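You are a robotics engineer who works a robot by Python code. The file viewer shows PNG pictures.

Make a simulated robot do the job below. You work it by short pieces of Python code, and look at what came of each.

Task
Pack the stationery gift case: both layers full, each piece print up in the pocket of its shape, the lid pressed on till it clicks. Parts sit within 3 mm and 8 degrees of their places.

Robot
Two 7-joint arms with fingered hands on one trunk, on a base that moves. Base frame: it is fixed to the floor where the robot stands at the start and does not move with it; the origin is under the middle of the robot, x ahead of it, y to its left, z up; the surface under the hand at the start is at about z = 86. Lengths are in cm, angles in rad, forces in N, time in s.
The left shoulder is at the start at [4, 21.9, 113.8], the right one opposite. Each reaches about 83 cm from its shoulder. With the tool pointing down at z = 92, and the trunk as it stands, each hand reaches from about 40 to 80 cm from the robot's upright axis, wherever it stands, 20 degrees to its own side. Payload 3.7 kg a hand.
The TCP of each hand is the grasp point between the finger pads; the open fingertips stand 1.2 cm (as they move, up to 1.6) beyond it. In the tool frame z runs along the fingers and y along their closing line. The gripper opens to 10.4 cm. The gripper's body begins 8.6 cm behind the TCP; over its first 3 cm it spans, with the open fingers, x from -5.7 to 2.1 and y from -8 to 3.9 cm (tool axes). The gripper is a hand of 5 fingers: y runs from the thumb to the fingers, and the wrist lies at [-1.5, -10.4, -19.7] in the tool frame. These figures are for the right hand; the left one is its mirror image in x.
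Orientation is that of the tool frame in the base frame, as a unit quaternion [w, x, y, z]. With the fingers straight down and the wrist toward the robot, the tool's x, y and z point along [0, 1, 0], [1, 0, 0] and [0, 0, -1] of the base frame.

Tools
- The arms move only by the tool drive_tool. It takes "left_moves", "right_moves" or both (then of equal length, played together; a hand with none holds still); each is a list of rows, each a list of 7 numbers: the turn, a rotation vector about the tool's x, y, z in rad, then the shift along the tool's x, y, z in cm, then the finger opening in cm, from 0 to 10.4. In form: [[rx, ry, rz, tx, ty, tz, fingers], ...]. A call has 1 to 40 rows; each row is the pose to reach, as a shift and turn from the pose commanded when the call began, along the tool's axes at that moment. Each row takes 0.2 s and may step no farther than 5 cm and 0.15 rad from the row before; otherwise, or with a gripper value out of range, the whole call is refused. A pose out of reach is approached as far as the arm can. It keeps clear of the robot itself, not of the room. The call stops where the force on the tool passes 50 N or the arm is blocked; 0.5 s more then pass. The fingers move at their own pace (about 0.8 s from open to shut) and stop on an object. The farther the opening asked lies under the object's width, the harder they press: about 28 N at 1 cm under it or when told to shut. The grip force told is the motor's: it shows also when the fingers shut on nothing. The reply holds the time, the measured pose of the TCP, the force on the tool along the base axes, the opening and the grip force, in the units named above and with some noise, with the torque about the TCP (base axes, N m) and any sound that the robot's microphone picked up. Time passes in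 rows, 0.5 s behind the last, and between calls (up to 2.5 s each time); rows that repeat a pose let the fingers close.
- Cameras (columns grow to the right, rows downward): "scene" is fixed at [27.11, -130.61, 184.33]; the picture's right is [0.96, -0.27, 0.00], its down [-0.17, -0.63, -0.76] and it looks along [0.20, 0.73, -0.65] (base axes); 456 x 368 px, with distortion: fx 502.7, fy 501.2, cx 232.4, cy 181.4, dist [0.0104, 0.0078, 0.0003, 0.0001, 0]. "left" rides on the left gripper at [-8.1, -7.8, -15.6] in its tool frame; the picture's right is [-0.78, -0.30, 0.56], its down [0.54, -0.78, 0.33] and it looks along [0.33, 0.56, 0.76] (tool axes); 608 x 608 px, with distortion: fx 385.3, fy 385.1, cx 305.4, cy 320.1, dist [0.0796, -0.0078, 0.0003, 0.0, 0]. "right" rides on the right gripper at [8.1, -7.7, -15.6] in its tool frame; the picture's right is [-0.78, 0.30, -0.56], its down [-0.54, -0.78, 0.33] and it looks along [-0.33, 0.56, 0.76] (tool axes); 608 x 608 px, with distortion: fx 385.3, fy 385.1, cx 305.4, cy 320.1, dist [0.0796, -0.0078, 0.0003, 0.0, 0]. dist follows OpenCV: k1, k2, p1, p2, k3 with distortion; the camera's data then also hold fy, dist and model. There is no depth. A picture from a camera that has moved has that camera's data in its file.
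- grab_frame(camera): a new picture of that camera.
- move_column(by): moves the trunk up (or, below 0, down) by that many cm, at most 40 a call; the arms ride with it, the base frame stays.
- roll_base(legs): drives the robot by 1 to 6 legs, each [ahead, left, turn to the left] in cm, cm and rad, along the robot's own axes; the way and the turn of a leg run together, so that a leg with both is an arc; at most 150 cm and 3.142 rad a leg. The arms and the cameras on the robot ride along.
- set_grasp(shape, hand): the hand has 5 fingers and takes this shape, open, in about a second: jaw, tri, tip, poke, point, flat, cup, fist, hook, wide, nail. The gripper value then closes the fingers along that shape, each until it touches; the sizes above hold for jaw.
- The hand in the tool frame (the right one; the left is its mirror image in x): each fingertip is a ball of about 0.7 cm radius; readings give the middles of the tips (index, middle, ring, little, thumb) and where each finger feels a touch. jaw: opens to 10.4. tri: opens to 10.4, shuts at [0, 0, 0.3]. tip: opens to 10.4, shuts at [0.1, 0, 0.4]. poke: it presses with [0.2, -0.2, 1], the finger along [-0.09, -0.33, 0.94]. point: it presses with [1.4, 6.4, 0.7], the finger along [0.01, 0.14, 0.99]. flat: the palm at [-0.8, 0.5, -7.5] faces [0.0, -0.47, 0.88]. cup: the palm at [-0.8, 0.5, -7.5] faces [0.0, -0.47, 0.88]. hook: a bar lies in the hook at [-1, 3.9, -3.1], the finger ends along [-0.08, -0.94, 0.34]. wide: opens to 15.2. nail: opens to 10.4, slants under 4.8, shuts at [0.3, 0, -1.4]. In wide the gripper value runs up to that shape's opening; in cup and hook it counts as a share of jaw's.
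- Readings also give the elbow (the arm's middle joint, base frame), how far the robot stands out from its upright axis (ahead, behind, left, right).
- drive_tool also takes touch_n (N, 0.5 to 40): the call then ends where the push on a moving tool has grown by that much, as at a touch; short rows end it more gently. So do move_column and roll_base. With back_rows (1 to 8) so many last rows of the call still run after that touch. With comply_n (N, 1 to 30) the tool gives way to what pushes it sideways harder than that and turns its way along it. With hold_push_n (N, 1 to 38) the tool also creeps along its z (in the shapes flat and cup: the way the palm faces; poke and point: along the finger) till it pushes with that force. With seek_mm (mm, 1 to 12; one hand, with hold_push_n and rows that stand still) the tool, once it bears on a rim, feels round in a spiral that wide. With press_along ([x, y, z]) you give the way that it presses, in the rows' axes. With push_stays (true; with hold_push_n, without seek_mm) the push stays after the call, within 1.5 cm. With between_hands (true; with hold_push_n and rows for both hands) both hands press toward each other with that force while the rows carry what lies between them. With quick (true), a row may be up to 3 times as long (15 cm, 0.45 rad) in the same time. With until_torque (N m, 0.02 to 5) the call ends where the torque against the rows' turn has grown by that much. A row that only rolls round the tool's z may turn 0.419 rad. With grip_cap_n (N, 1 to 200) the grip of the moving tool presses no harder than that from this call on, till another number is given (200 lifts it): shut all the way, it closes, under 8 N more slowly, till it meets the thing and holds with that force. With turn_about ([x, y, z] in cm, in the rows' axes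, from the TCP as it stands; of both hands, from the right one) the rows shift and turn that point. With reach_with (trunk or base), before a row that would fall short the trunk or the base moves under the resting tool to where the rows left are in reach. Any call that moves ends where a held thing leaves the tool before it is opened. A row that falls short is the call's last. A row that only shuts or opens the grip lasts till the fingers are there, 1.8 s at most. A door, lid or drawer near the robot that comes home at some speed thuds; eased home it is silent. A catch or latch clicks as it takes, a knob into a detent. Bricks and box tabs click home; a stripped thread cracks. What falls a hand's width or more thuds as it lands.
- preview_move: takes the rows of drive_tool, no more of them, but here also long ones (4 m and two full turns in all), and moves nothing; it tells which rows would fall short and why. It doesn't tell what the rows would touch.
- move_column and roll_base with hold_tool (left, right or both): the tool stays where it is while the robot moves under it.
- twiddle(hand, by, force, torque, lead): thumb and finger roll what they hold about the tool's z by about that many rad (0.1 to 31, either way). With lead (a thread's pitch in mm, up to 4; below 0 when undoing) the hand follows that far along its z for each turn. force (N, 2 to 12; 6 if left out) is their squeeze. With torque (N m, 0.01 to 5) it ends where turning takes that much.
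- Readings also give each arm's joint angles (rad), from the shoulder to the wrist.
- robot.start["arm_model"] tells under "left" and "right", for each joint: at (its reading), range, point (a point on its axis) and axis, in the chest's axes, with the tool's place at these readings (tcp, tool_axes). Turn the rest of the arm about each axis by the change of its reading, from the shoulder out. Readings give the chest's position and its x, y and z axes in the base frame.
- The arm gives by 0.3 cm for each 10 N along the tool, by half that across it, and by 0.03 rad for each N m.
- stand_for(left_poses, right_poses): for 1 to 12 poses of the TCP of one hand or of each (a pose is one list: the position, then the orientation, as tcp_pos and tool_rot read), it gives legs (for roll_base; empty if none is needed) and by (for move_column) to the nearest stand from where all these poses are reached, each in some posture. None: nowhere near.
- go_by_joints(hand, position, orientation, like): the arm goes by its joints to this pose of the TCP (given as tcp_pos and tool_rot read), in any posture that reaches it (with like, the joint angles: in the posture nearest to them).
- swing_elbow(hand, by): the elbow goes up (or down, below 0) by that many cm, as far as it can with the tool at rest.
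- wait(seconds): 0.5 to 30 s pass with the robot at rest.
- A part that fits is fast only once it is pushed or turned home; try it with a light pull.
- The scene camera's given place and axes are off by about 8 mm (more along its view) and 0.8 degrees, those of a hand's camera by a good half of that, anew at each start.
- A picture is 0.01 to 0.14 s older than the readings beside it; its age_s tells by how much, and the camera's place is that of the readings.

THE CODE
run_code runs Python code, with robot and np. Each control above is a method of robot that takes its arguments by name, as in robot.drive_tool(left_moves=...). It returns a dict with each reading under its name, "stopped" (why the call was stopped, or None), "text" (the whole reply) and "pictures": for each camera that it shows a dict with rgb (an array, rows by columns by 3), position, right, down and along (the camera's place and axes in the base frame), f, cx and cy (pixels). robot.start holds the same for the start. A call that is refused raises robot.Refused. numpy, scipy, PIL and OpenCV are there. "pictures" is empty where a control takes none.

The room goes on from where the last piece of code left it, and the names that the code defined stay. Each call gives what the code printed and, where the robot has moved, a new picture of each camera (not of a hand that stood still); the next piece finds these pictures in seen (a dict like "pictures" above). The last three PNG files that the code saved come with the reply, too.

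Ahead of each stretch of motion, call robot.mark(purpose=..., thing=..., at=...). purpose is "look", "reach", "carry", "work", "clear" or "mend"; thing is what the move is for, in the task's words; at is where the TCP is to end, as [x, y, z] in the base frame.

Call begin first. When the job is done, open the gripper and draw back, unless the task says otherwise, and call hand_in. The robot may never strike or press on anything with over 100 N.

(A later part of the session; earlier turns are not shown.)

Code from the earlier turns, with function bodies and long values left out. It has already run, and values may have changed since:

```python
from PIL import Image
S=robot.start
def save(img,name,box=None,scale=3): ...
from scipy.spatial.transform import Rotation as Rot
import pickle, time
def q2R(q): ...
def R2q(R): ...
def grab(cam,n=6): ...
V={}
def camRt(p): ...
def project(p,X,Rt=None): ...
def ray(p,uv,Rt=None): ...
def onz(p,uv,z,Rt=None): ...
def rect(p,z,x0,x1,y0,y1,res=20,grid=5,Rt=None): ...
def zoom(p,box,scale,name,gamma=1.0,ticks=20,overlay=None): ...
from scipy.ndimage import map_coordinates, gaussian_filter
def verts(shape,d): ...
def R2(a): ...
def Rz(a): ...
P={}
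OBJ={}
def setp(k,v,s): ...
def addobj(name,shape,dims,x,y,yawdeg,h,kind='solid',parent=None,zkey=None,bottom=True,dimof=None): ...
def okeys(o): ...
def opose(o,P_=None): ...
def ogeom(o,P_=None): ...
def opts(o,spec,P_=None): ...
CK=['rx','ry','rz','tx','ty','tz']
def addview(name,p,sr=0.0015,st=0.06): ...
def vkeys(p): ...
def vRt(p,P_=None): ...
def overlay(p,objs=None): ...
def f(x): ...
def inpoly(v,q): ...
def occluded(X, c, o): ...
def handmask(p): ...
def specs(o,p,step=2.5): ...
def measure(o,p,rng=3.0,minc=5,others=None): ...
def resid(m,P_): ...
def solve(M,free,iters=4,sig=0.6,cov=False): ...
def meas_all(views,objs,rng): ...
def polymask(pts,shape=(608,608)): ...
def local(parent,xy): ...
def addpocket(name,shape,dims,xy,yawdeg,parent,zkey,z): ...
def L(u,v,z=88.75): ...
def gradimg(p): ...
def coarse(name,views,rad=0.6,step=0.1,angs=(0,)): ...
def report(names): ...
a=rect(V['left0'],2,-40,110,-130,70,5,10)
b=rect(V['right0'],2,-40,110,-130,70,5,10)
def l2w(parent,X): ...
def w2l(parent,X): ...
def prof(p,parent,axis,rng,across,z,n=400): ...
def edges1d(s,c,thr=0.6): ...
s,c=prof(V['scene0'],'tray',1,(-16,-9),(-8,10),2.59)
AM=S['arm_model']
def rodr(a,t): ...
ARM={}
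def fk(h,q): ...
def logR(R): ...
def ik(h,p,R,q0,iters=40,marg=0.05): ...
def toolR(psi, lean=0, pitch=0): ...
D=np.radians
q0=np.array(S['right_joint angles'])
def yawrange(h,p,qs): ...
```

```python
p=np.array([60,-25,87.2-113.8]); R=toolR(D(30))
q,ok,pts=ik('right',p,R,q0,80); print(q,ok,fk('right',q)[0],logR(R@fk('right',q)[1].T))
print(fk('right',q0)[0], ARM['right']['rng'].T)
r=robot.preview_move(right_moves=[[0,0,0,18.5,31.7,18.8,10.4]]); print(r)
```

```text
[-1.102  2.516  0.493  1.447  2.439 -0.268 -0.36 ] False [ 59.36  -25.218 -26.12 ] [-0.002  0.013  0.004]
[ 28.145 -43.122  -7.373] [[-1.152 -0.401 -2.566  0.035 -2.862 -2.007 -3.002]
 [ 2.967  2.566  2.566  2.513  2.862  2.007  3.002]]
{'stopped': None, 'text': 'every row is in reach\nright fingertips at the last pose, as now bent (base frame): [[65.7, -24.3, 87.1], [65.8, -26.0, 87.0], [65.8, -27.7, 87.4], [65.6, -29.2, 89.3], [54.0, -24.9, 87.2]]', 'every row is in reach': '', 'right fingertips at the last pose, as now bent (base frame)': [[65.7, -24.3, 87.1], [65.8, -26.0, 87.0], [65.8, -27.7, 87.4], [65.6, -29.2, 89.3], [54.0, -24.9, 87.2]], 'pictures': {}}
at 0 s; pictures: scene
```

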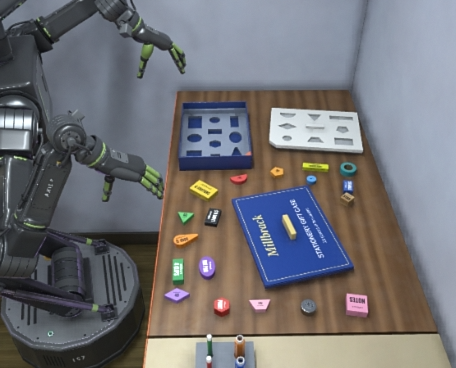

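```python
def rodv(a,t):
    K=np.array([[0,-a[2],a[1]],[a[2],0,-a[0]],[-a[1],a[0],0]]); t=np.asarray(t)[...,None,None]; return np.eye(3)+np.sin(t)*K+(1-np.cos(t))*(K@K)
def wrap(a): return (a+np.pi)%(2*np.pi)-np.pi
def sub1(w,u,v):
    u=u-(u@w)[...,None]*w; v=v-(v@w)[...,None]*w
    return np.arctan2(np.cross(u,v)@w,(u*v).sum(-1))
def daven(Rs,w1,w2,w3):
    v=Rs@w3; A=w1@w3-(w1@w2)*(w2@w3); B=w1@np.cross(w2,w3); C=v@w1-(w1@w2)*(w2@w3)
    out=[]
    for sg in(1,-1):
        t2=np.arctan2(B,A)+sg*np.arccos(np.clip(C/np.hypot(A,B),-1,1)); R2_=rodv(w2,t2)
        t1=sub1(w1,R2_@w3,v); R3=np.swapaxes(rodv(w1,t1)@R2_,-1,-2)@Rs
        t3=sub1(w3,np.broadcast_to(w2,v.shape),R3@w2); out.append(np.stack([t1,t2,t3],-1))
    return out
PH=np.radians(np.arange(0,360,4))
def ikall(h,p,R):
    A=ARM[h]; Sx=A['pt'][1]; W0=A['pt'][5]; E0=A['pt'][3]; ax=A['ax']; Rt=R@A['T'].T
    W=p+Rt@(W0-A['tcp']); d=np.linalg.norm(W-Sx)
    if 'tab' not in A:
        qs=np.linspace(0.12,A['rng'][3,1],300); A['tab']=(qs,np.linalg.norm(E0+rodv(ax[3],qs-A['at'][3])@(W0-E0)-Sx,axis=1))
    qs,ds=A['tab']
    if d>ds.max() or d<ds.min(): return np.zeros((0,7)),np.zeros((0,3))
    i=ds.argmax(); q4=np.interp(-d,-ds[i:],qs[i:]); R4=rodr(ax[3],q4-A['at'][3]); a=E0+R4@(W0-E0)-Sx; a/=np.linalg.norm(a); b=(W-Sx)/d
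    c=np.cross(a,b); R0=rodr(c/np.linalg.norm(c),np.arctan2(np.linalg.norm(c),a@b)); Rs=rodv(b,PH)@R0
    El=Sx+Rs@(E0-Sx); Rw=np.swapaxes(Rs@R4,1,2)@Rt; Q=[];EE=[]
    mid=A['rng'].mean(1)
    for s_ in daven(Rs,*ax[:3]):
        for w_ in daven(Rw,*ax[4:]):
            q=A['at']+np.c_[s_,np.full(len(PH),q4-A['at'][3]),w_]; q=mid+wrap(q-mid)
            ok=np.all((q>A['rng'][:,0])&(q<A['rng'][:,1]),1); Q.append(q[ok]); EE.append(El[ok])
    return np.concatenate(Q),np.concatenate(EE)
def margin(h,p,R,zc,ret=False):
    Q,E=ikall(h,p,R)
    if not len(Q): return (-1,None,None) if ret else -1
    sg=-1 if h=='right' else 1
    ok=(Q[:,5]<0.0)&(Q[:,1]<1.5)&(E[:,2]+zc>96)&((sg*E[:,1]>20)|(E[:,0]>22))&(E[:,2]<22)
    if not ok.any(): return (-1,None,None) if ret else -1
    Q,E=Q[ok],E[ok]; A=ARM[h]; m=np.minimum(Q-A['rng'][:,0],A['rng'][:,1]-Q); m[:,3]=np.minimum(Q[:,3]-0.25,A['rng'][3,1]-Q[:,3]); m=m.min(1); i=m.argmax()
    return (m[i],Q[i],E[i]) if ret else m[i]
m,q,e=margin('right',p,R,113.8,True); print(m,q,e,fk('right',q)[0])
def yr(h,p,zc):
    a=np.arange(-150,240,10); ok=np.array([margin(h,p,toolR(D(x)),zc)>0.08 for x in a])
    if not ok.any(): return '    ---    '
    runs=np.split(a[ok],np.where(np.diff(a[ok])>10)[0]+1); r=max(runs,key=len); return '%4d..%4d '%(r[0],r[-1])
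for zc in(113.8,122):
    print('chest',zc,'y=35,25,10,-10,-25,-40,-55')
    for x in(74,70,65,60,50,40,30,22):
        print(x,' '.join(yr('right',np.array([x,y,87.2-zc]),zc) for y in(35,25,10,-10,-25,-40,-55)))
```

```text
1.115159469545113 [ 1.347  0.865 -1.448  1.398  1.435 -0.852  0.007] [ 25.503 -44.537  -4.482] [ 59.993 -24.999 -26.609]
chest 113.8 y=35,25,10,-10,-25,-40,-55
74     ---         ---         ---         ---      -30..  10      ---         ---    
70     ---         ---         ---      -40..  40   -60..  40   -60..  10      ---    
65     ---         ---        0..  50   -70..  70   -90..  60   -90..  40   -60.. -10 
60     ---         ---      -20..  80   -90.. 100  -120..  90  -110..  60   -90..  10 
50     ---       40..  70   -50.. 130  -120.. 200  -130.. 190  -150.. 150  -140..  60 
40     ---       30.. 110   -60.. 190   -80.. 230   -90.. 220  -120.. 210  -150.. 230 
30     ---       40.. 130   -40.. 230    80.. 230    60.. 230     0.. 200  -150.. 230 
22     ---       60.. 140     0.. 230   120.. 230   100.. 230    20.. 210  -150.. 230 
chest 122 y=35,25,10,-10,-25,-40,-55
74     ---         ---         ---         ---         ---         ---         ---    
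70     ---         ---         ---      -30..  30   -50..  30   -40.. -10      ---    
65     ---         ---       10..  30   -60..  60   -80..  60   -80..  30      ---    
60     ---         ---      -20..  70   -90..  90  -110..  80  -110..  50   -80..  10 
50     ---       50..  60   -50.. 120  -110.. 200  -120.. 200  -150.. 110  -130..  50 
40     ---       30.. 110   -60.. 180   -70.. 230   -90.. 220  -150.. 230  -150.. 100 
30     ---       30.. 130   -40.. 220    50.. 230    30.. 230  -110.. 210  -150.. 230 
22     ---       40.. 140     0.. 230   100.. 230    70.. 230     0.. 220  -150.. 230
at 0 s; pictures: none, as the robot has not moved
```

```python
TA=D(-15)
def uv2w(u,v): return R2(TA)@np.array([u,v])
CA=np.degrees(P['case.a'])
def pk_world(n):
    o=OBJ['p_'+n]
    if o['parent']=='case': return opose(o)[0],87.2+1.0
    return np.array([P['case.x'],P['case.y']])+R2(D(CA+90))@[P['p_'+n+'.x'],P['p_'+n+'.y']],86.1+3.9+1
OPT={'crayons':[(126.6,76.4),(-53.4,76.4),(36.6,-13.6)],'clips':[(-10.7,-13.6),(79.3,76.4)],'ink':[(-8.3,-13.6),(81.7,76.4)],
'drop':[(-82.7,-13.6),(97.3,166.4),(7.3,76.4)],'notes':[(66.6,76.4),(-23.4,76.4),(-113.4,76.4)],'tape':[(a,76) for a in(-30,0,30)],'sharp':[(a,b) for a in(-60,-30,0) for b in(-13,20)],
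'staples':[(-24.3,76.4)],'stamp':[(28.5,-13.6),(-61.5,-13.6)],'hex':[(a,b) for a in(-73.4,-13.4,46.6) for b in(-13.6,46.4)],
'half':[(-88.3,-13.6),(91.7,166.4)],'tri':[(7.6,-13.6),(7.6,106.4),(127.6,106.4),(-112.4,-13.6)],'high':[(67.9,-13.6),(-112.1,-13.6),(-22.1,76.4)],'rhomb':[(47.1,-45),(47.1,135),(-70.1,17.8),(109.9,17.8)],
'pent':[(16.1,-13.6),(16.1,58.4),(-55.9,-13.6)],'blue':[(a,b) for a in(-20,10) for b in(-13,30)],'trap':[(77.4,-13.6),(257.4,166.4)],'leads':[(-27.8,-13.6),(62.2,76.4)],
'tray':[(-111.2,-13.6),(68.8,166.4),(-21.2,76.4)],'lid':[(-0.7,-13.6)]}
def targets(n):
    a=np.array([P[n+'.x'],P[n+'.y']])
    if n in('tray','lid'): return np.r_[a,89.5],np.r_[P['case.x'],P['case.y'],92]
    b,z=pk_world(n); return np.r_[a,87.4],np.r_[b,z]
from functools import lru_cache
PH=np.radians(np.arange(0,360,8))
def mg(h,stand,p,psi,lean=0,pitch=0):
    bx,by,hd,zc=stand; Rb=Rz(hd); return margin(h,Rb.T@(p-[bx,by,zc]),Rb.T@toolR(D(psi),D(lean),D(pitch)),zc)
def evalstand(stand,h='right',names=None):
    out={}
    for n in names or OPT:
        a,b=targets(n); ca={};cb={}; best=[]
        for pa,pb in OPT[n]:
            if pa not in ca: ca[pa]=mg(h,stand,a,pa)
            if pb not in cb: cb[pb]=mg(h,stand,b,pb)
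            best.append((round(float(min(ca[pa],cb[pb])),2),pa,pb))
        out[n]=sorted(best,reverse=True)
    return out
t=time.time(); res=[]
for u in(14,18,22,26):
  for v in(-12,-4,4):
    for hd in(-15,0,15,30):
        xy=uv2w(u,v); st=(xy[0],xy[1],D(hd),120); o=evalstand(st); bad=[n for n in o if o[n][0][0]<0.1]
        res.append((len(bad),u,v,hd,bad))
for r_ in sorted(res)[:24]: print(r_)
print(time.time()-t)
ov=[(project(V['scene0'],np.array([[x,0,z] for z in np.arange(40,125,1.)])),col) for x,col in((0,(255,0,0)),(10,(0,255,0)),(20,(255,255,0)))]
ov+=[(project(V['scene0'],np.array([[x,0,86] for x in np.arange(-10,40,1.)])),(255,0,255))]
zoom(V['scene0'],(0,0,160,330),4,'a.png',0.7,0,ov);
```

```text
(0, 18, -4, 15, [])
(0, 26, -4, 0, [])
(1, 14, -12, 30, ['tray'])
(1, 14, 4, 15, ['notes'])
(1, 18, -12, 15, ['tray'])
(1, 18, -12, 30, ['leads'])
(1, 22, -4, 0, ['tray'])
(1, 22, -4, 15, ['notes'])
(1, 26, 4, -15, ['notes'])
(2, 14, -12, 15, ['tape', 'tray'])
(2, 14, -4, 30, ['notes', 'stamp'])
(2, 18, -4, 30, ['notes', 'stamp'])
(2, 18, 4, 15, ['notes', 'stamp'])
(2, 22, -12, 15, ['leads', 'tray'])
(2, 22, 4, 0, ['notes', 'stamp'])
(2, 26, 4, 0, ['notes', 'stamp'])
(3, 14, -4, 15, ['notes', 'tape', 'tray'])
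(3, 18, -4, 0, ['tape', 'stamp', 'tray'])
(3, 18, 4, 0, ['notes', 'tape', 'tray'])
(3, 22, -12, 0, ['tape', 'sharp', 'tray'])
(3, 22, -12, 30, ['notes', 'tri', 'leads'])
(3, 26, -12, 15, ['drop', 'tri', 'leads'])
(3, 26, -4, -15, ['tape', 'sharp', 'tray'])
(4, 22, 4, -15, ['notes', 'tape', 'stamp', 'tray'])
15.223316669464111
at 0 s; pictures: a.png
```

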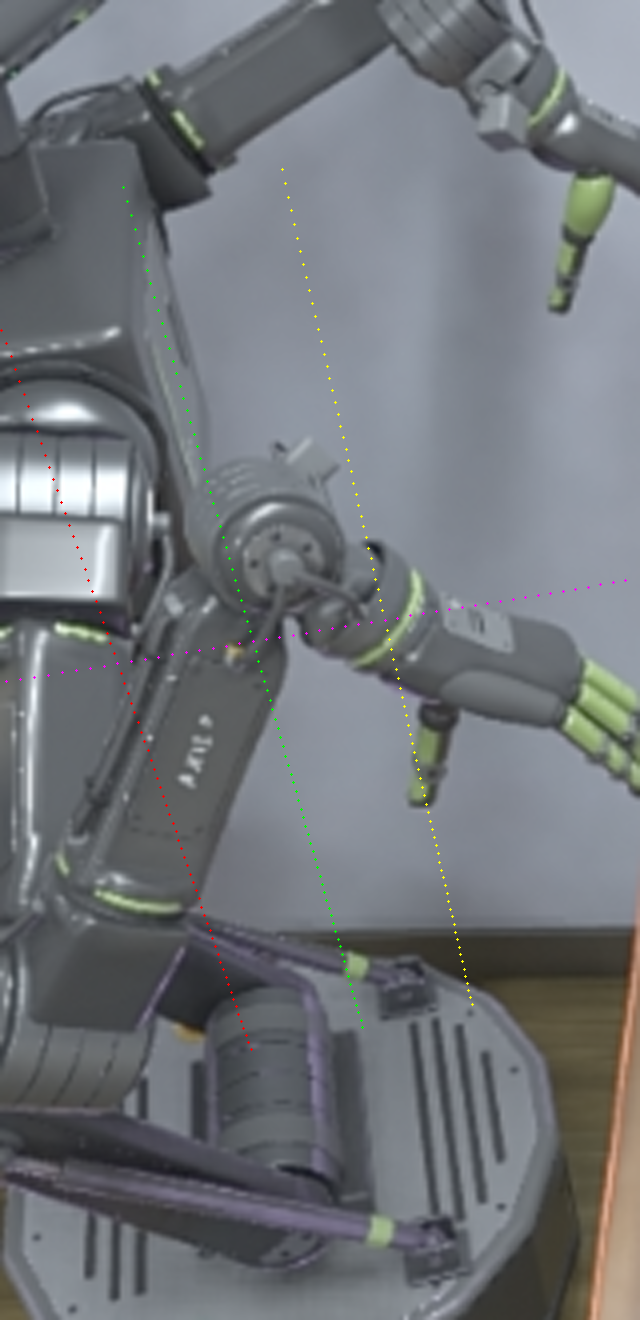

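```python
OPT['tape']=[(a,76) for a in(-30,-15,0,15)]; OPT['sharp']=[(a,b) for a in(-70,-55,-40) for b in(-13,20)]
res=[]
for zc in(113.8,120):
 for u in(19,22,25):
  for v in(-8,-5,-2):
    for hd in(0,7,14):
        xy=uv2w(u,v); st=(xy[0],xy[1],D(hd),zc); o=evalstand(st); ms=sorted((o[n][0][0],n) for n in o)
        res.append((round(sum(min(m,0.4) for m,n in ms),2),zc,u,v,hd,ms[:4]))
for r_ in sorted(res,reverse=True)[:12]: print(r_)
_,zc,u,v,hd,_=sorted(res,reverse=True)[0]
xy=uv2w(u,v); st=(xy[0],xy[1],D(hd),zc); print(st)
for n,l in evalstand(st).items(): print(n,l[:5])
```

```text
(6.8, 120, 22, -2, 0, [(0.06, 'tray'), (0.19, 'notes'), (0.24, 'stamp'), (0.25, 'leads')])
(6.79, 120, 19, -2, 7, [(0.14, 'tray'), (0.18, 'notes'), (0.22, 'stamp'), (0.26, 'rhomb')])
(6.58, 120, 19, -5, 14, [(0.15, 'notes'), (0.21, 'leads'), (0.21, 'rhomb'), (0.22, 'stamp')])
(6.51, 120, 22, -5, 7, [(0.16, 'leads'), (0.16, 'notes'), (0.19, 'tri'), (0.23, 'rhomb')])
(6.46, 120, 19, -2, 14, [(0.1, 'notes'), (0.14, 'stamp'), (0.2, 'rhomb'), (0.26, 'blue')])
(6.44, 120, 22, -2, 7, [(0.1, 'notes'), (0.17, 'stamp'), (0.21, 'leads'), (0.22, 'tri')])
(6.37, 120, 22, -8, 14, [(0.08, 'leads'), (0.12, 'tri'), (0.15, 'notes'), (0.19, 'drop')])
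(6.26, 113.8, 19, -2, 7, [(0.11, 'notes'), (0.15, 'stamp'), (0.2, 'rhomb'), (0.22, 'leads')])
(6.25, 120, 25, -2, 0, [(0.11, 'notes'), (0.17, 'leads'), (0.19, 'stamp'), (0.19, 'tri')])
(6.22, 113.8, 22, -2, 0, [(0.11, 'notes'), (0.17, 'stamp'), (0.18, 'leads'), (0.2, 'tri')])
(6.17, 120, 25, -5, 0, [(0.12, 'leads'), (0.14, 'tray'), (0.16, 'tri'), (0.18, 'notes')])
(6.13, 120, 22, -5, 14, [(0.08, 'notes'), (0.12, 'leads'), (0.14, 'tri'), (0.17, 'stamp')])
(np.float64(20.73273008815446), np.float64(-7.625870644833593), np.float64(0.0), 120)
crayons [(0.43, 126.6, 76.4), (0.02, -53.4, 76.4), (-1.0, 36.6, -13.6)]
clips [(0.39, 79.3, 76.4), (0.15, -10.7, -13.6)]
ink [(0.35, 81.7, 76.4), (0.22, -8.3, -13.6)]
drop [(0.37, 97.3, 166.4), (-1.0, 7.3, 76.4), (-1.0, -82.7, -13.6)]
notes [(0.19, -23.4, 76.4), (-1.0, 66.6, 76.4), (-1.0, -113.4, 76.4)]
tape [(0.39, 0, 76), (0.39, -15, 76), (0.33, 15, 76), (0.33, -30, 76)]
sharp [(0.4, -40, 20), (0.4, -55, 20), (0.4, -70, 20), (0.2, -40, -13), (0.2, -55, -13)]
staples [(0.66, -24.3, 76.4)]
stamp [(0.24, 28.5, -13.6), (0.24, -61.5, -13.6)]
hex [(0.45, -13.4, -13.6), (0.43, 46.6, -13.6), (0.39, -73.4, -13.6), (0.35, 46.6, 46.4), (0.35, -13.4, 46.4)]
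half [(0.65, 91.7, 166.4), (-1.0, -88.3, -13.6)]
tri [(0.28, 127.6, 106.4), (0.03, -112.4, -13.6), (-1.0, 7.6, 106.4), (-1.0, 7.6, -13.6)]
high [(0.56, -22.1, 76.4), (0.12, 67.9, -13.6), (-1.0, -112.1, -13.6)]
rhomb [(0.31, 47.1, 135), (0.18, 47.1, -45), (0.14, 109.9, 17.8), (0.09, -70.1, 17.8)]
pent [(0.59, 16.1, 58.4), (0.22, 16.1, -13.6), (0.22, -55.9, -13.6)]
blue [(0.38, 10, -13), (0.38, -20, -13), (0.33, 10, 30), (0.33, -20, 30)]
trap [(0.46, 77.4, -13.6), (0.4, 257.4, 166.4)]
leads [(0.25, 62.2, 76.4), (-1.0, -27.8, -13.6)]
tray [(0.06, -21.2, 76.4), (-1.0, 68.8, 166.4), (-1.0, -111.2, -13.6)]
lid [(0.39, -0.7, -13.6)]
at 0 s; pictures: none, as the robot has not moved
```

```python
near=['crayons','clips','ink','drop','hex']; far=['sharp','notes','stamp','staples','tape']
for zc in(113.8,120):
  for (u,v,hd) in[(0,0,0),(8,0,0),(12,0,0),(10,4,0),(12,-4,0),(10,0,7)]:
    xy=uv2w(u,v); st=(xy[0],xy[1],D(hd),zc); o=evalstand(st,names=near+['half','tri','leads','trap','rhomb','pent','lid'])
    print(zc,u,v,hd,{n:[x[0] for x in sorted(o[n],key=lambda x:OPT[n].index((x[1],x[2])))][:3] for n in o})
for row in([0,0,0,0,0,0,10.4],[0,0,0,0,150,0,10.4],[0,0,0,150,0,0,10.4]):
    r=robot.preview_move(right_moves=[row]); print(r['text'])
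```

```text
113.8 0 0 0 {'crayons': [0.45, 0.45, 0.41], 'clips': [0.26, -1.0], 'ink': [0.6, 0.28], 'drop': [0.35, -1.0, 0.51], 'hex': [0.71, 0.81, 0.71], 'half': [0.37, 0.28], 'tri': [0.36, 0.36, 0.45], 'leads': [0.28, -1.0], 'trap': [-1.0, -1.0], 'rhomb': [0.52, 0.24, 0.52], 'pent': [0.39, 0.43, -1.0], 'lid': [0.41]}
113.8 8 0 0 {'crayons': [0.61, 0.28, 0.33], 'clips': [0.37, 0.34], 'ink': [0.54, 0.46], 'drop': [0.18, -1.0, 0.25], 'hex': [0.56, 0.56, 0.6], 'half': [0.3, 0.44], 'tri': [0.08, 0.08, 0.54], 'leads': [0.23, 0.54], 'trap': [-1.0, -1.0], 'rhomb': [0.43, 0.43, 0.37], 'pent': [0.41, 0.67, 0.41], 'lid': [0.59]}
113.8 12 0 0 {'crayons': [0.62, 0.15, 0.19], 'clips': [0.28, 0.3], 'ink': [0.43, 0.42], 'drop': [0.04, 0.26, 0.14], 'hex': [0.54, 0.54, 0.54], 'half': [0.19, 0.5], 'tri': [-1.0, -1.0, 0.51], 'leads': [0.09, 0.55], 'trap': [-1.0, -1.0], 'rhomb': [0.36, 0.36, 0.27], 'pent': [0.38, 0.69, 0.38], 'lid': [0.56]}
113.8 10 4 0 {'crayons': [0.61, 0.16, 0.28], 'clips': [0.45, 0.26], 'ink': [0.6, 0.39], 'drop': [0.14, 0.23, 0.29], 'hex': [0.49, 0.55, 0.49], 'half': [0.14, 0.45], 'tri': [0.09, 0.09, 0.41], 'leads': [0.19, 0.7], 'trap': [-1.0, -1.0], 'rhomb': [0.42, 0.42, 0.33], 'pent': [0.5, 0.81, 0.5], 'lid': [0.56]}
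113.8 12 -4 0 {'crayons': [0.56, 0.23, 0.19], 'clips': [0.16, 0.31], 'ink': [0.33, 0.5], 'drop': [0.04, 0.18, 0.05], 'hex': [0.46, 0.46, 0.58], 'half': [0.3, 0.48], 'tri': [-1.0, -1.0, 0.57], 'leads': [0.09, 0.47], 'trap': [-1.0, -1.0], 'rhomb': [0.39, 0.39, 0.16], 'pent': [0.27, 0.56, 0.27], 'lid': [0.51]}
113.8 10 0 7 {'crayons': [0.61, 0.12, 0.18], 'clips': [0.31, 0.21], 'ink': [0.45, 0.31], 'drop': [0.04, 0.27, 0.16], 'hex': [0.5, 0.51, 0.5], 'half': [0.15, 0.51], 'tri': [-1.0, -1.0, 0.38], 'leads': [0.09, 0.56], 'trap': [-1.0, 0.02], 'rhomb': [0.31, 0.31, 0.29], 'pent': [0.51, 0.85, 0.51], 'lid': [0.53]}
120 0 0 0 {'crayons': [0.53, 0.51, 0.4], 'clips': [0.21, -1.0], 'ink': [0.58, 0.07], 'drop': [0.42, -1.0, 0.47], 'hex': [0.71, 0.93, 0.71], 'half': [0.45, 0.14], 'tri': [0.43, 0.43, 0.55], 'leads': [0.25, -1.0], 'trap': [-1.0, -1.0], 'rhomb': [0.51, 0.09, 0.61], 'pent': [0.29, 0.29, -1.0], 'lid': [0.3]}
120 8 0 0 {'crayons': [0.65, 0.36, 0.36], 'clips': [0.36, 0.48], 'ink': [0.61, 0.58], 'drop': [0.26, -1.0, 0.32], 'hex': [0.59, 0.71, 0.59], 'half': [0.34, 0.52], 'tri': [0.17, 0.17, 0.6], 'leads': [0.31, 0.51], 'trap': [-1.0, -1.0], 'rhomb': [0.43, 0.51, 0.44], 'pent': [0.4, 0.66, 0.4], 'lid': [0.6]}
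120 12 0 0 {'crayons': [0.68, 0.23, 0.27], 'clips': [0.35, 0.39], 'ink': [0.5, 0.62], 'drop': [0.13, 0.3, 0.22], 'hex': [0.53, 0.58, 0.53], 'half': [0.24, 0.57], 'tri': [0.05, 0.05, 0.63], 'leads': [0.18, 0.59], 'trap': [-1.0, -1.0], 'rhomb': [0.41, 0.41, 0.34], 'pent': [0.39, 0.68, 0.39], 'lid': [0.55]}
120 10 4 0 {'crayons': [0.65, 0.24, 0.36], 'clips': [0.51, 0.4], 'ink': [0.66, 0.57], 'drop': [0.22, 0.26, 0.36], 'hex': [0.55, 0.61, 0.55], 'half': [0.2, 0.53], 'tri': [0.17, 0.17, 0.56], 'leads': [0.27, 0.69], 'trap': [-1.0, -1.0], 'rhomb': [0.45, 0.45, 0.38], 'pent': [0.5, 0.8, 0.5], 'lid': [0.59]}
120 12 -4 0 {'crayons': [0.55, 0.31, 0.22], 'clips': [0.24, 0.42], 'ink': [0.4, 0.71], 'drop': [0.13, -1.0, 0.14], 'hex': [0.55, 0.55, 0.57], 'half': [0.27, 0.54], 'tri': [0.01, 0.01, 0.63], 'leads': [0.17, 0.45], 'trap': [-1.0, -1.0], 'rhomb': [0.44, 0.45, 0.24], 'pent': [0.26, 0.55, 0.26], 'lid': [0.5]}
120 10 0 7 {'crayons': [0.71, 0.2, 0.26], 'clips': [0.39, 0.3], 'ink': [0.52, 0.44], 'drop': [0.13, 0.33, 0.24], 'hex': [0.52, 0.57, 0.52], 'half': [0.2, 0.59], 'tri': [0.06, 0.06, 0.62], 'leads': [0.17, 0.63], 'trap': [-1.0, -1.0], 'rhomb': [0.39, 0.39, 0.34], 'pent': [0.5, 0.84, 0.5], 'lid': [0.55]}
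every row is in reach
right fingertips at the last pose, as now bent (base frame): [[34.0, -42.8, 105.9], [34.1, -44.5, 105.8], [34.1, -46.2, 106.2], [33.9, -47.7, 108.1], [22.3, -43.4, 106.0]]
right hand would fall short: row 1 (row 1: joint 1, 2 at its end (1 is at the shoulder); short by 109.7 cm and 0.0 rad; no clear posture reaches the last pose from here; with reach_with the robot looks for a place from which the rows are in reach)
right fingertips at the last pose, as now bent (base frame): [[184.0, -42.8, 105.9], [184.1, -44.5, 105.8], [184.1, -46.2, 106.2], [183.9, -47.7, 108.1], [172.3, -43.4, 106.0]]
right hand would fall short: row 1 (row 1: joint 4 at its end (1 is at the shoulder); short by 140.3 cm and 0.0 rad; no clear posture reaches the last pose from here; with reach_with the robot looks for a place from which the rows are in reach)
right fingertips at the last pose, as now bent (base frame): [[34.0, 107.2, 105.9], [34.1, 105.5, 105.8], [34.1, 103.8, 106.2], [33.9, 102.3, 108.1], [22.3, 106.6, 106.0]]
at 0 s; pictures: scene
```

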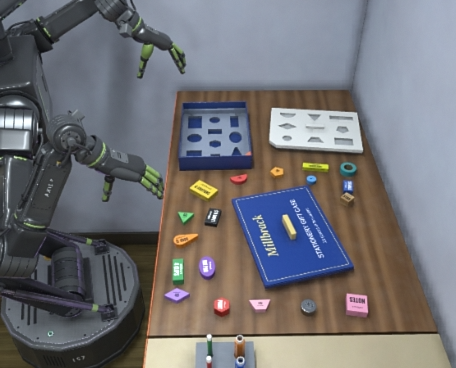

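```python
robot.mark(purpose='reach',thing='hexagonal pins box',at=[43.3,-66.1,88.0])
r=robot.set_grasp(shape='tri',hand='right'); print(r['text']); LAST=r
p=grab('right',6); s_=grab('scene',4)
zoom(p,(200,200,608,608),3,'a.png',0.7)
zoom(s_,(60,110,200,230),8,'b.png',0.8);
```

```text
clock: 0.9
left_tcp_pos: [42.4, -4.6, 113.94]
left_tool_rot: [-0.001, 0.706, 0.708, 0.0]
left_ft_force: [-0.5, 0.2, -0.5]
left_torque: [0.0, 0.04, -0.04]
left_grip_width: 10.35
left_grasp_force: 0.0
left_shape: jaw
left_fingertips: [[-0.62, 5.79, 0.32], [1.06, 5.84, 0.37], [2.8, 5.95, -0.06], [4.32, 5.65, -1.89], [0.04, -5.95, 0.19]]
left_joint angles: [1.981, 0.18, -1.339, 1.745, 1.372, -1.794, 1.518]
left_elbow: [32.69, 25.42, 126.86]
right_tcp_pos: [28.28, -43.47, 105.93]
right_tool_rot: [-0.001, 0.707, 0.707, 0.0]
right_ft_force: [-0.8, 0.6, 0.1]
right_torque: [-0.01, 0.0, -0.01]
right_grip_width: 10.21
right_grasp_force: 0.1
right_shape: tri
right_fingertips: [[0.88, 5.74, 0.22], [-0.86, 5.92, 0.43], [-2.56, -0.84, -4.98], [-3.59, -0.97, -5.53], [-0.02, -5.97, 0.24]]
right_joint angles: [-0.264, 1.136, 1.162, 2.274, 1.497, -1.897, 0.312]
right_elbow: [1.69, -51.54, 102.11]
trunk travel left (down, up): [-37.5, 9.6]
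robot x, y, heading: [-0.43, -0.1, 0.0]
stands out: [50.0, 36.0, 31.1, 58.2]
chest position: [0.16, -0.25, 113.76]
chest axes: [[1.0, 0.0, -0.0008], [0.0, 1.0, 0.0021], [0.0008, -0.0021, 1.0]]
at 1 s; pictures: scene, a.png, b.png
```

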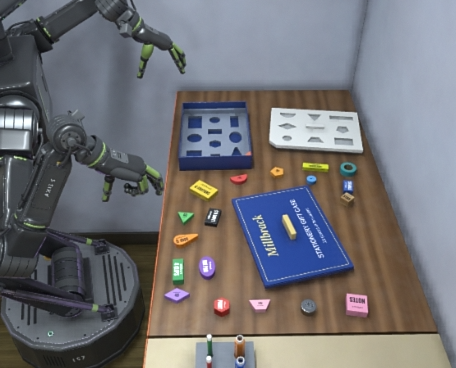

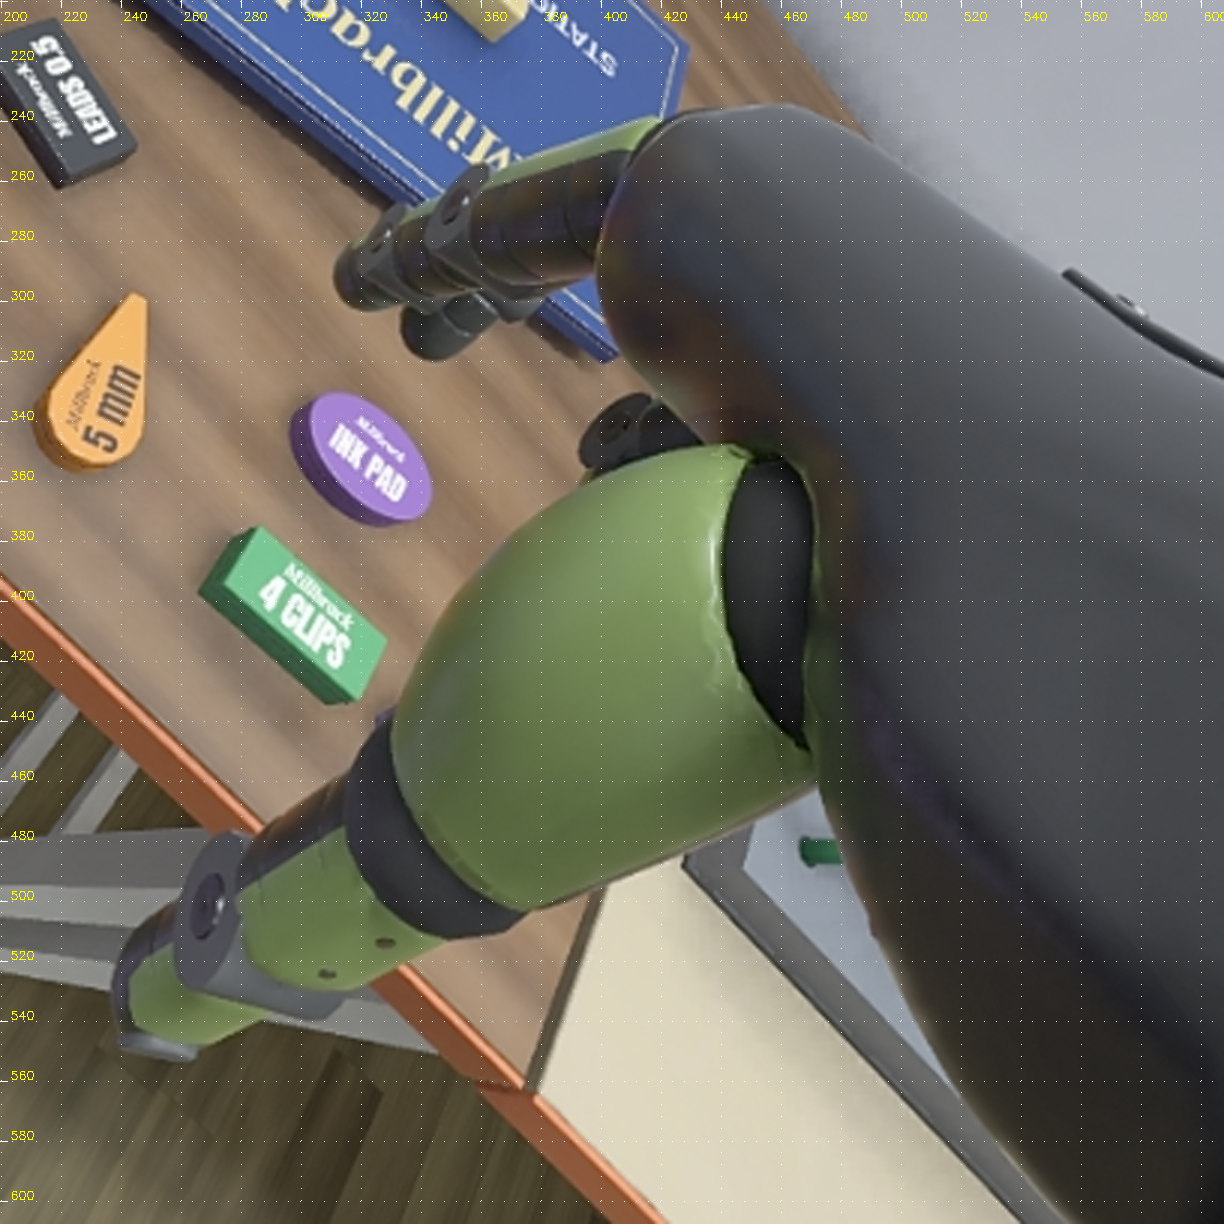

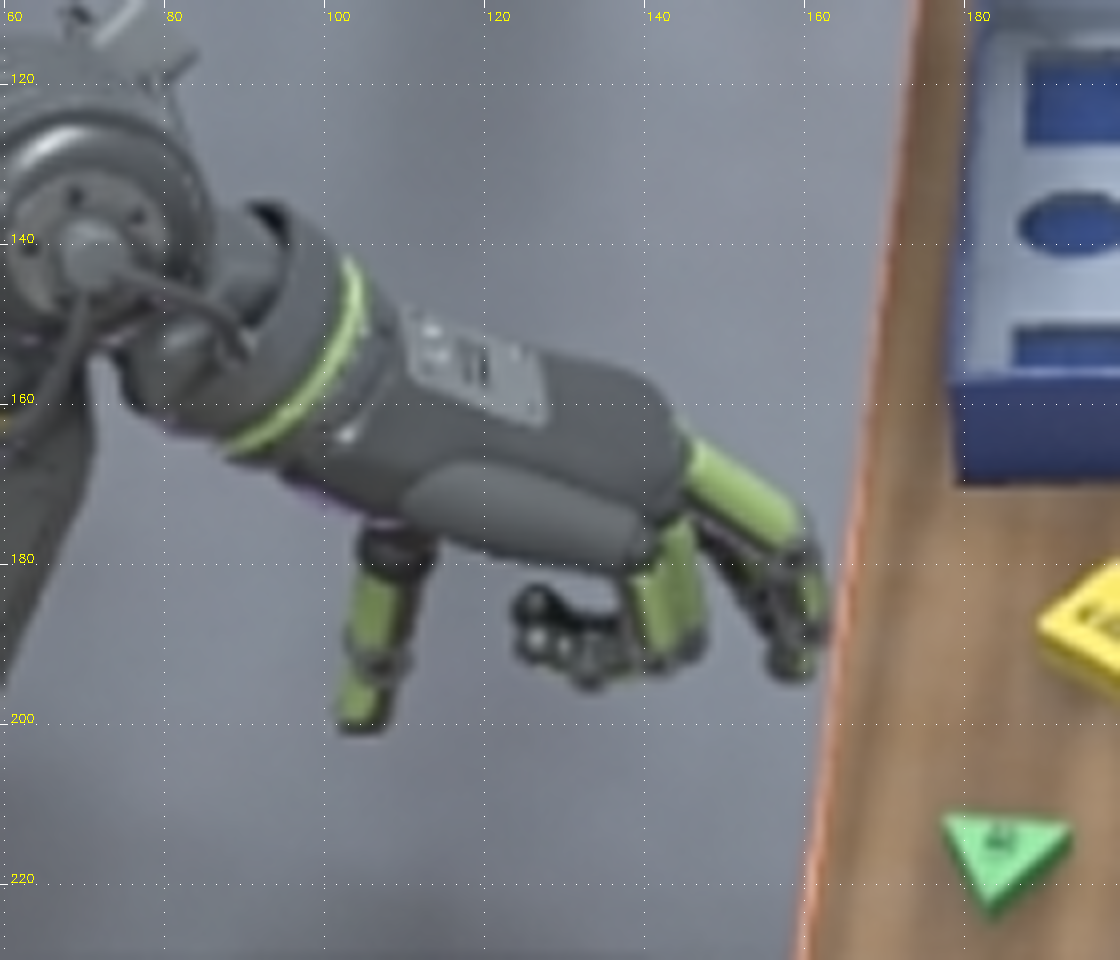

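```python
def tcp(r=None,h='right'):
    r=r or LAST; return np.array(r[h+'_tcp_pos'],float),q2R(r[h+'_tool_rot'])
def camtool(p,r):
    R,t=camRt(p); tp,TR=tcp(r,p['cam']); return TR.T@R,TR.T@(t-tp)
print(camtool(p,LAST)); print(type(LAST['right_tcp_pos']),LAST['right_tool_rot'])
tp,TR=tcp()
def onplane_x(pic,uv,x,Rt,tp,TR):
    t,d=ray(pic,uv,Rt); t=TR.T@(t-tp); d=d@TR
    return t+d*((x-t[0])/d[:,0])[:,None]
Rs_=V['scene0']['Rt']
tips=np.array(LAST['right_fingertips']); W_=tp+tips@TR.T
print(project(s_,W_,Rs_))
e=np.array([P['right.'+k] for k in CK]); R_,t_=camRt(p); Rr=(R_@Rot.from_rotvec(e[:3]).as_matrix(),t_+R_@e[3:])
print(project(p,W_,Rr)); print(project(p,W_,camRt(p)))
for nm,uv,x in[('ringPIP',(145,189),-2.7),('littlePIP',(141,191),-4.4),('littleDIP',(133.5,193),-4),('ringDIP',(133,187),-2.6),('midPIP',(158,179),-0.9),('midDIP',(160,188),-0.9),('midMCP',(143,166),-0.9),('thIP',(106.5,192),0),('thMCP',(109,178),0.3)]:
    print(nm,onplane_x(s_,uv,x,Rs_,tp,TR))
for nm,uv,x in[('idxPIP',(351,269),1.7),('idxDIP',(327,279),1.6),('thIP',(268.5,502),0.85)]:
    print(nm,onplane_x(p,uv,x,Rr,tp,TR))
zoom(p,(220,230,440,570),4,'a.png',0.6,20,[(project(p,W_,Rr),(255,0,255)),(project(p,W_,camRt(p)),(0,255,255))])
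zoom(s_,(95,150,170,210),14,'b.png',0.7,10,[(project(s_,W_,Rs_),(255,0,255))]);
```

```text
(array([[-0.775, -0.535, -0.335],
       [ 0.297, -0.777,  0.555],
       [-0.557,  0.331,  0.761]]), array([  8.022,  -7.732, -15.528]))
<class 'list'> [-0.001, 0.707, 0.707, 0.0]
[[155.925 187.518]
 [158.01  192.917]
 [126.215 185.494]
 [125.833 186.777]
 [105.222 199.396]]
[[319.766 293.08 ]
 [341.169 308.857]
 [418.53  415.804]
 [447.835 429.494]
 [254.713 525.304]]
[[318.8   295.01 ]
 [340.141 310.557]
 [416.046 416.398]
 [445.036 429.87 ]
 [254.405 525.193]]
ringPIP [[-2.7    3.039 -3.117]]
littlePIP [[-4.4    2.045 -4.263]]
littleDIP [[-4.     0.4   -3.717]]
ringDIP [[-2.6    0.537 -4.237]]
midPIP [[-0.9    6.311 -3.795]]
midDIP [[-0.9    6.508 -1.   ]]
midMCP [[-0.9    3.437 -8.252]]
thIP [[ 0.    -5.346 -1.877]]
thMCP [[ 0.3   -4.193 -5.535]]
idxPIP [[ 1.7    4.511 -3.837]]
idxDIP [[ 1.6    5.247 -1.572]]
thIP [[ 0.85  -5.384 -1.87 ]]
at 1 s; pictures: a.png, b.png
```

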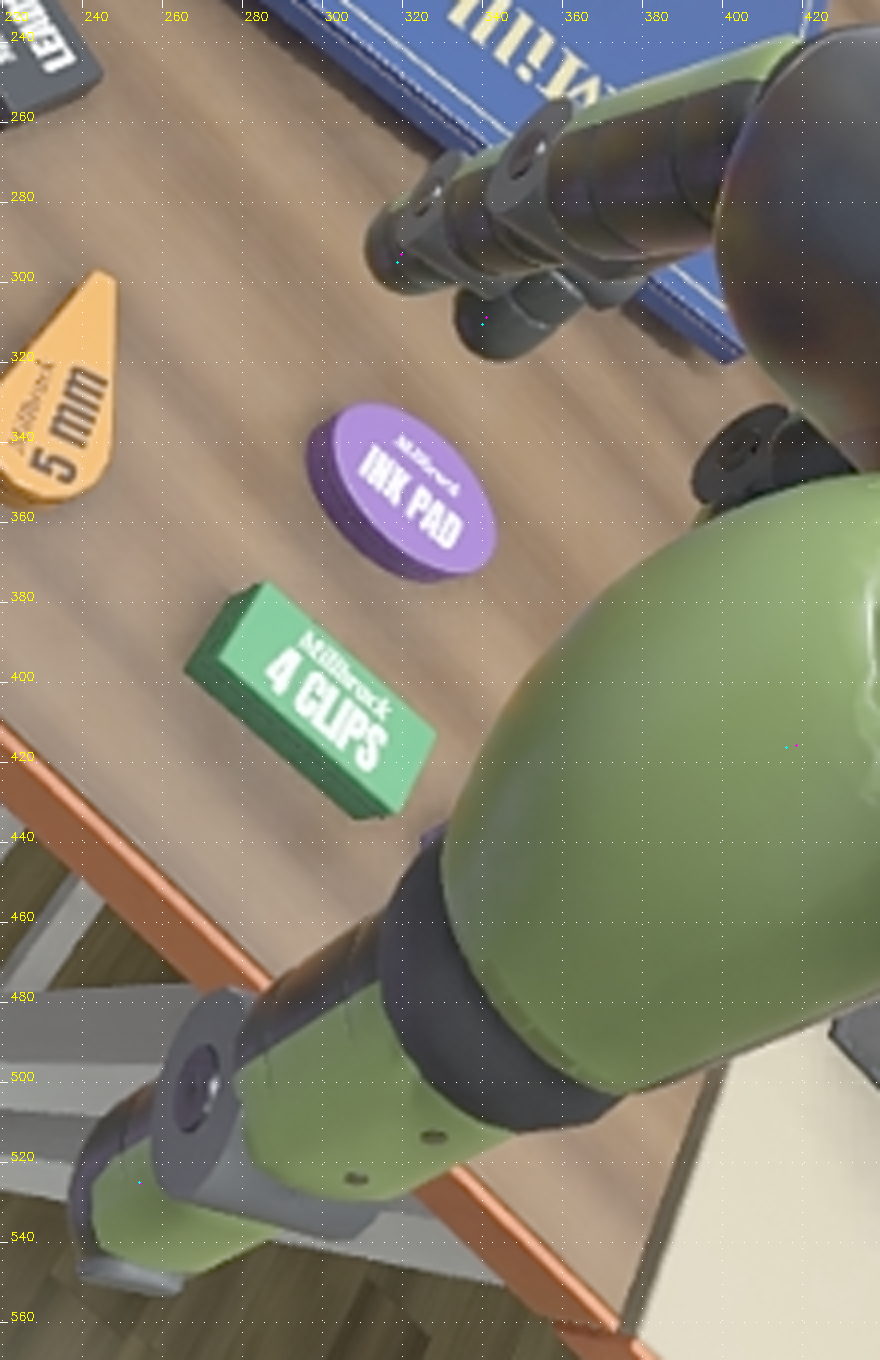

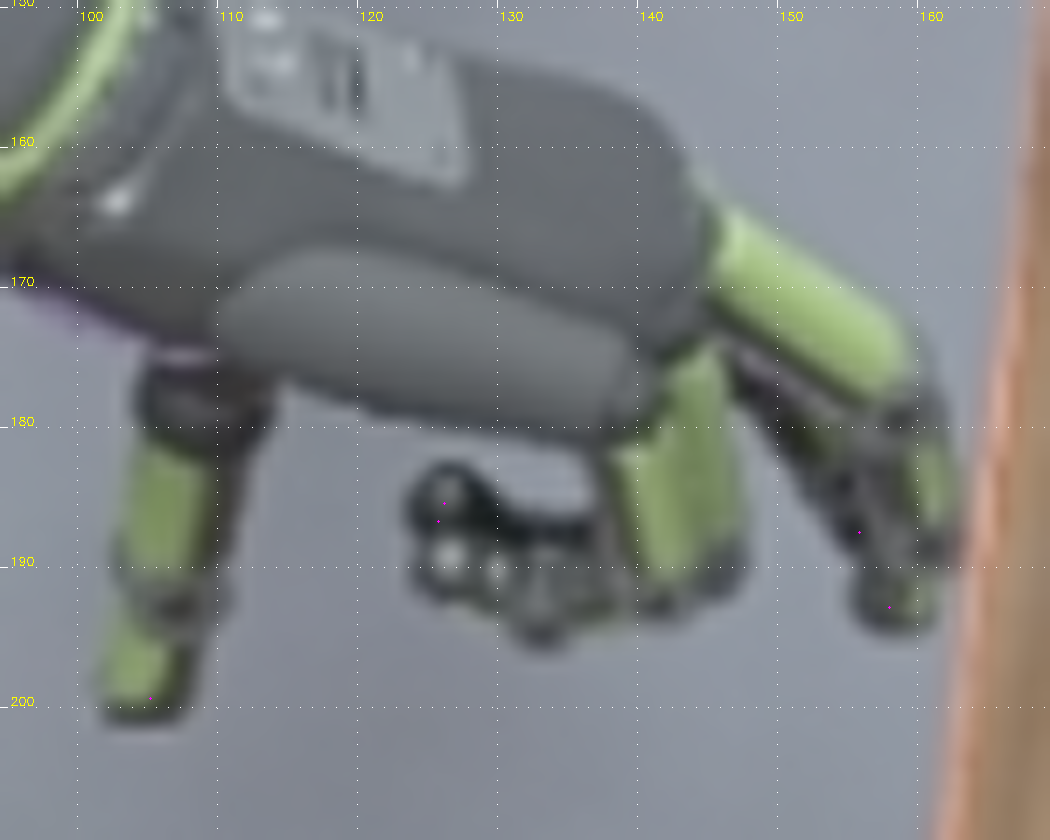

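```python
from scipy.interpolate import PchipInterpolator
CMD={'right':[np.array([28.27,-43.42,106.2]),toolR(0),10.4],'left':[np.array([42.37,-4.5,114.2]),toolR(0),10.4]}
LOG=[]
def bez(pts,n=200):
    # smooth path through rounded corners: quadratic B-spline with clamped ends
    from scipy.interpolate import BSpline
    pts=np.array(pts,float); k=min(2,len(pts)-1); m=len(pts)
    kn=np.r_[[0]*k,np.linspace(0,1,m-k+1),[1]*k]
    return BSpline(kn,pts,k)(np.linspace(0,1,n))
def angles(R):
    # psi, lean, pitch of toolR
    e=Rot.from_matrix(toolR(0).T@R).as_euler('ZYX'); return np.array([-e[0],e[1],e[2]])
def path(h,wps,vmax=4.0,wmax=0.125,nrows=None,ramp=3):
    # wps: control points (pos, (psi,lean,pitch), grip); starts at the commanded pose
    p0,R0,g0=CMD[h]; a0=angles(R0); a0[0]=CMD.get(h+'psi',0)+wrap(a0[0]-CMD.get(h+'psi',0))
    C=[np.r_[p0,a0,g0]]
    for p_,a_,g_ in wps: C.append(np.r_[p_,a0 if a_ is None else a_,g0 if g_ is None else g_])
    X=bez(C); ds=np.maximum(np.linalg.norm(np.diff(X[:,:3],axis=0),axis=1)/vmax,np.linalg.norm(np.diff(X[:,3:6],axis=0),axis=1)/wmax)+1e-9
    s=np.r_[0,np.cumsum(ds)]; n=1
    while True:
        n_=nrows or n; i=np.arange(n_); v=np.minimum(1,np.minimum((i+1)/(ramp+0.5),(n_-i)/(ramp+0.5)))
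        if v.sum()>=s[-1] or nrows: break
        n+=1
    si=np.cumsum(v)/v.sum()*s[-1]
    return np.stack([np.interp(si,s,X[:,j]) for j in range(7)],1)
def torows(h,X):
    p0,R0,_=CMD[h]
    return [[round(float(v),5) for v in np.r_[Rot.from_matrix(R0.T@toolR(*x[3:6])).as_rotvec(),R0.T@(x[:3]-p0),np.clip(x[6],0,10.4)]] for x in X]
def getcmd(h):
    key=h+' fingertips at the last pose, as now bent (base frame)'; g=CMD[h][2]
    def tips(sh): return np.array(robot.preview_move(**{h+'_moves':[[0,0,0,*sh,g]]})[key]).mean(0)
    c=tips([0,0,0]); R=np.stack([(tips([0,300,0])-c)/300,(tips([0,0,-300])-c)/-300],1); R=np.c_[np.cross(R[:,0],R[:,1]),R]
    u,s,vt=np.linalg.svd(R); R=u@vt
    return c-R@np.array(LAST[h+'_fingertips']).mean(0),R
def brief(r,h='right'):
    p_,R_=tcp(r,h)
    print(h,'t',r.get('clock'),'tcp',p_,'ang',np.degrees(angles(R_)).round(2),'cmd-meas',(CMD[h][0]-p_).round(2),'F',r[h+'_ft_force'],'T',r[h+'_torque'],'w',r[h+'_grip_width'],'gf',r[h+'_grasp_force'],'stop',r['stopped'])
    known=('clock','left_','right_','trunk travel','robot x','stands out','chest ')
    for l in r['text'].split('\n'):
        if not l.startswith(known) or (l.startswith(h) and ('touch' in l or 'mean' in l)): print('   ',l)
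def drive(right=None,left=None,check=True,quiet=False,**kw):
    global LAST
    a={}
    if right is not None: a['right_moves']=torows('right',right)
    if left is not None: a['left_moves']=torows('left',left)
    if check:
        pv=robot.preview_move(**a)
        if 'every row is in reach' not in pv['text']: raise RuntimeError(pv['text'])
    r=robot.drive_tool(**a,**kw); LAST=r; LOG.append({k:v for k,v in r.items() if k!='pictures'})
    for h,X in(('right',right),('left',left)):
        if X is None: continue
        CMD[h]=[X[-1,:3].copy(),toolR(*X[-1,3:6]),X[-1,6]]; CMD[h+'psi']=X[-1,3]
        if r['stopped'] or any(k in kw for k in('hold_push_n','comply_n')):
            pc,Rc=getcmd(h); CMD[h][0]=pc
            if np.linalg.norm(logR(Rc@CMD[h][1].T))>0.002: CMD[h][1]=Rc
        if not quiet: brief(r,h)
    return r
print(getcmd('right'),getcmd('left')[0])
XR=path('right',[([36,-55,104],[D(-8),0,0],7),([43.3,-66.05,98],[D(-13.4),0,0],5.2),([43.3,-66.05,92.5],[D(-13.4),0,0],5.2)])
XL=path('left',[([38.5,1,132],[0,0,0],10.4)],nrows=len(XR))
print(len(XR)); print(robot.preview_move(right_moves=torows('right',XR),left_moves=torows('left',XL))['text'])
Q,E=ikall('left',np.array([38.5,1,132-113.8]),toolR(0)); i=np.argsort(np.abs(Q-S['left_joint angles']).sum(1))[:4]; print(Q[i],E[i])
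```

```text
Traceback (most recent call last):
  File "code19", line 59, in <module>
    print(getcmd('right'),getcmd('left')[0])
          ~~~~~~^^^^^^^^^
  File "code19", line 33, in getcmd
    c=tips([0,0,0]); R=np.stack([(tips([0,300,0])-c)/300,(tips([0,0,-300])-c)/-300],1); R=np.c_[np.cross(R[:,0],R[:,1]),R]
                                  ~~~~^^^^^^^^^^^
  File "code19", line 32, in tips
    def tips(sh): return np.array(robot.preview_move(**{h+'_moves':[[0,0,0,*sh,g]]})[key]).mean(0)
                                  ~~~~~~~~~~~~~~~~~~^^^^^^^^^^^^^^^^^^^^^^^^^^^^^^^^
Refused: 300 is not a number from -150 to 150
at 1 s; pictures: scene
```

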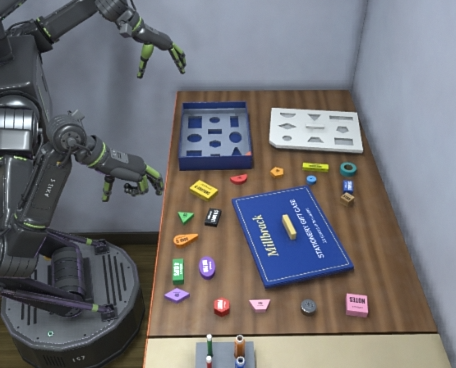

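```python
def getcmd(h,rot=True):
    key=h+' fingertips at the last pose, as now bent (base frame)'; g=CMD[h][2]
    def tips(sh): return np.array(robot.preview_move(**{h+'_moves':[[0,0,0,*sh,g]]})[key]).mean(0)
    c=tips([0,0,0]); R=CMD[h][1]
    if rot:
        R=np.stack([(tips([0,150,0])-c)/150,(tips([0,0,-150])-c)/-150],1); R=np.c_[np.cross(R[:,0],R[:,1]),R]
        u,s,vt=np.linalg.svd(R); R=u@vt
    return c-R@np.array(LAST[h+'_fingertips']).mean(0),R
t=time.time(); print(getcmd('right'),getcmd('left')[0],time.time()-t)
XR=path('right',[([36,-55,104],[D(-8),0,0],7),([43.3,-66.05,98],[D(-13.4),0,0],5.2),([43.3,-66.05,92.5],[D(-13.4),0,0],5.2)])
XL=path('left',[([38.5,1,132],[0,0,0],10.4)],nrows=len(XR))
print(len(XR)); print(robot.preview_move(right_moves=torows('right',XR),left_moves=torows('left',XL))['text'])
Q,E=ikall('left',np.array([38.5,1,132-113.8]),toolR(0)); i=np.argsort(np.abs(Q-S['left_joint angles']).sum(1))[:6]; print(Q[i],E[i])
```

```text
(array([ 28.224, -43.39 , 106.216]), array([[ 0.,  1.,  0.],
       [ 1.,  0.,  0.],
       [ 0.,  0., -1.]])) [ 42.347  -4.507 113.987] 5.486861228942871
11
every row is in reach
left fingertips at the last pose, as now bent (base frame): [[44.2, 0.5, 131.5], [44.3, 2.2, 131.4], [44.4, 3.9, 131.8], [44.1, 5.4, 133.7], [32.5, 1.0, 131.6]]
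right fingertips at the last pose, as now bent (base frame): [[49.1, -66.5, 92.2], [48.8, -68.3, 92.1], [41.9, -68.3, 97.5], [41.4, -69.3, 98.1], [37.5, -64.7, 92.3]]
[[ 2.379  0.232 -1.284  1.411  1.683 -1.915  1.22 ]
 [ 2.467  0.251 -1.414  1.411  1.782 -1.822  1.204]
 [ 2.556  0.259 -1.546  1.411  1.88  -1.732  1.18 ]
 [ 2.646  0.255 -1.678  1.411  1.98  -1.644  1.146]
 [ 2.734  0.24  -1.809  1.411  2.082 -1.56   1.105]
 [ 2.82   0.214 -1.938  1.411  2.188 -1.48   1.054]] [[25.105 27.626 23.056]
 [23.15  28.172 24.585]
 [21.071 28.397 26.027]
 [18.907 28.298 27.354]
 [16.701 27.876 28.541]
 [14.496 27.14  29.565]]
at 1 s; pictures: scene
```

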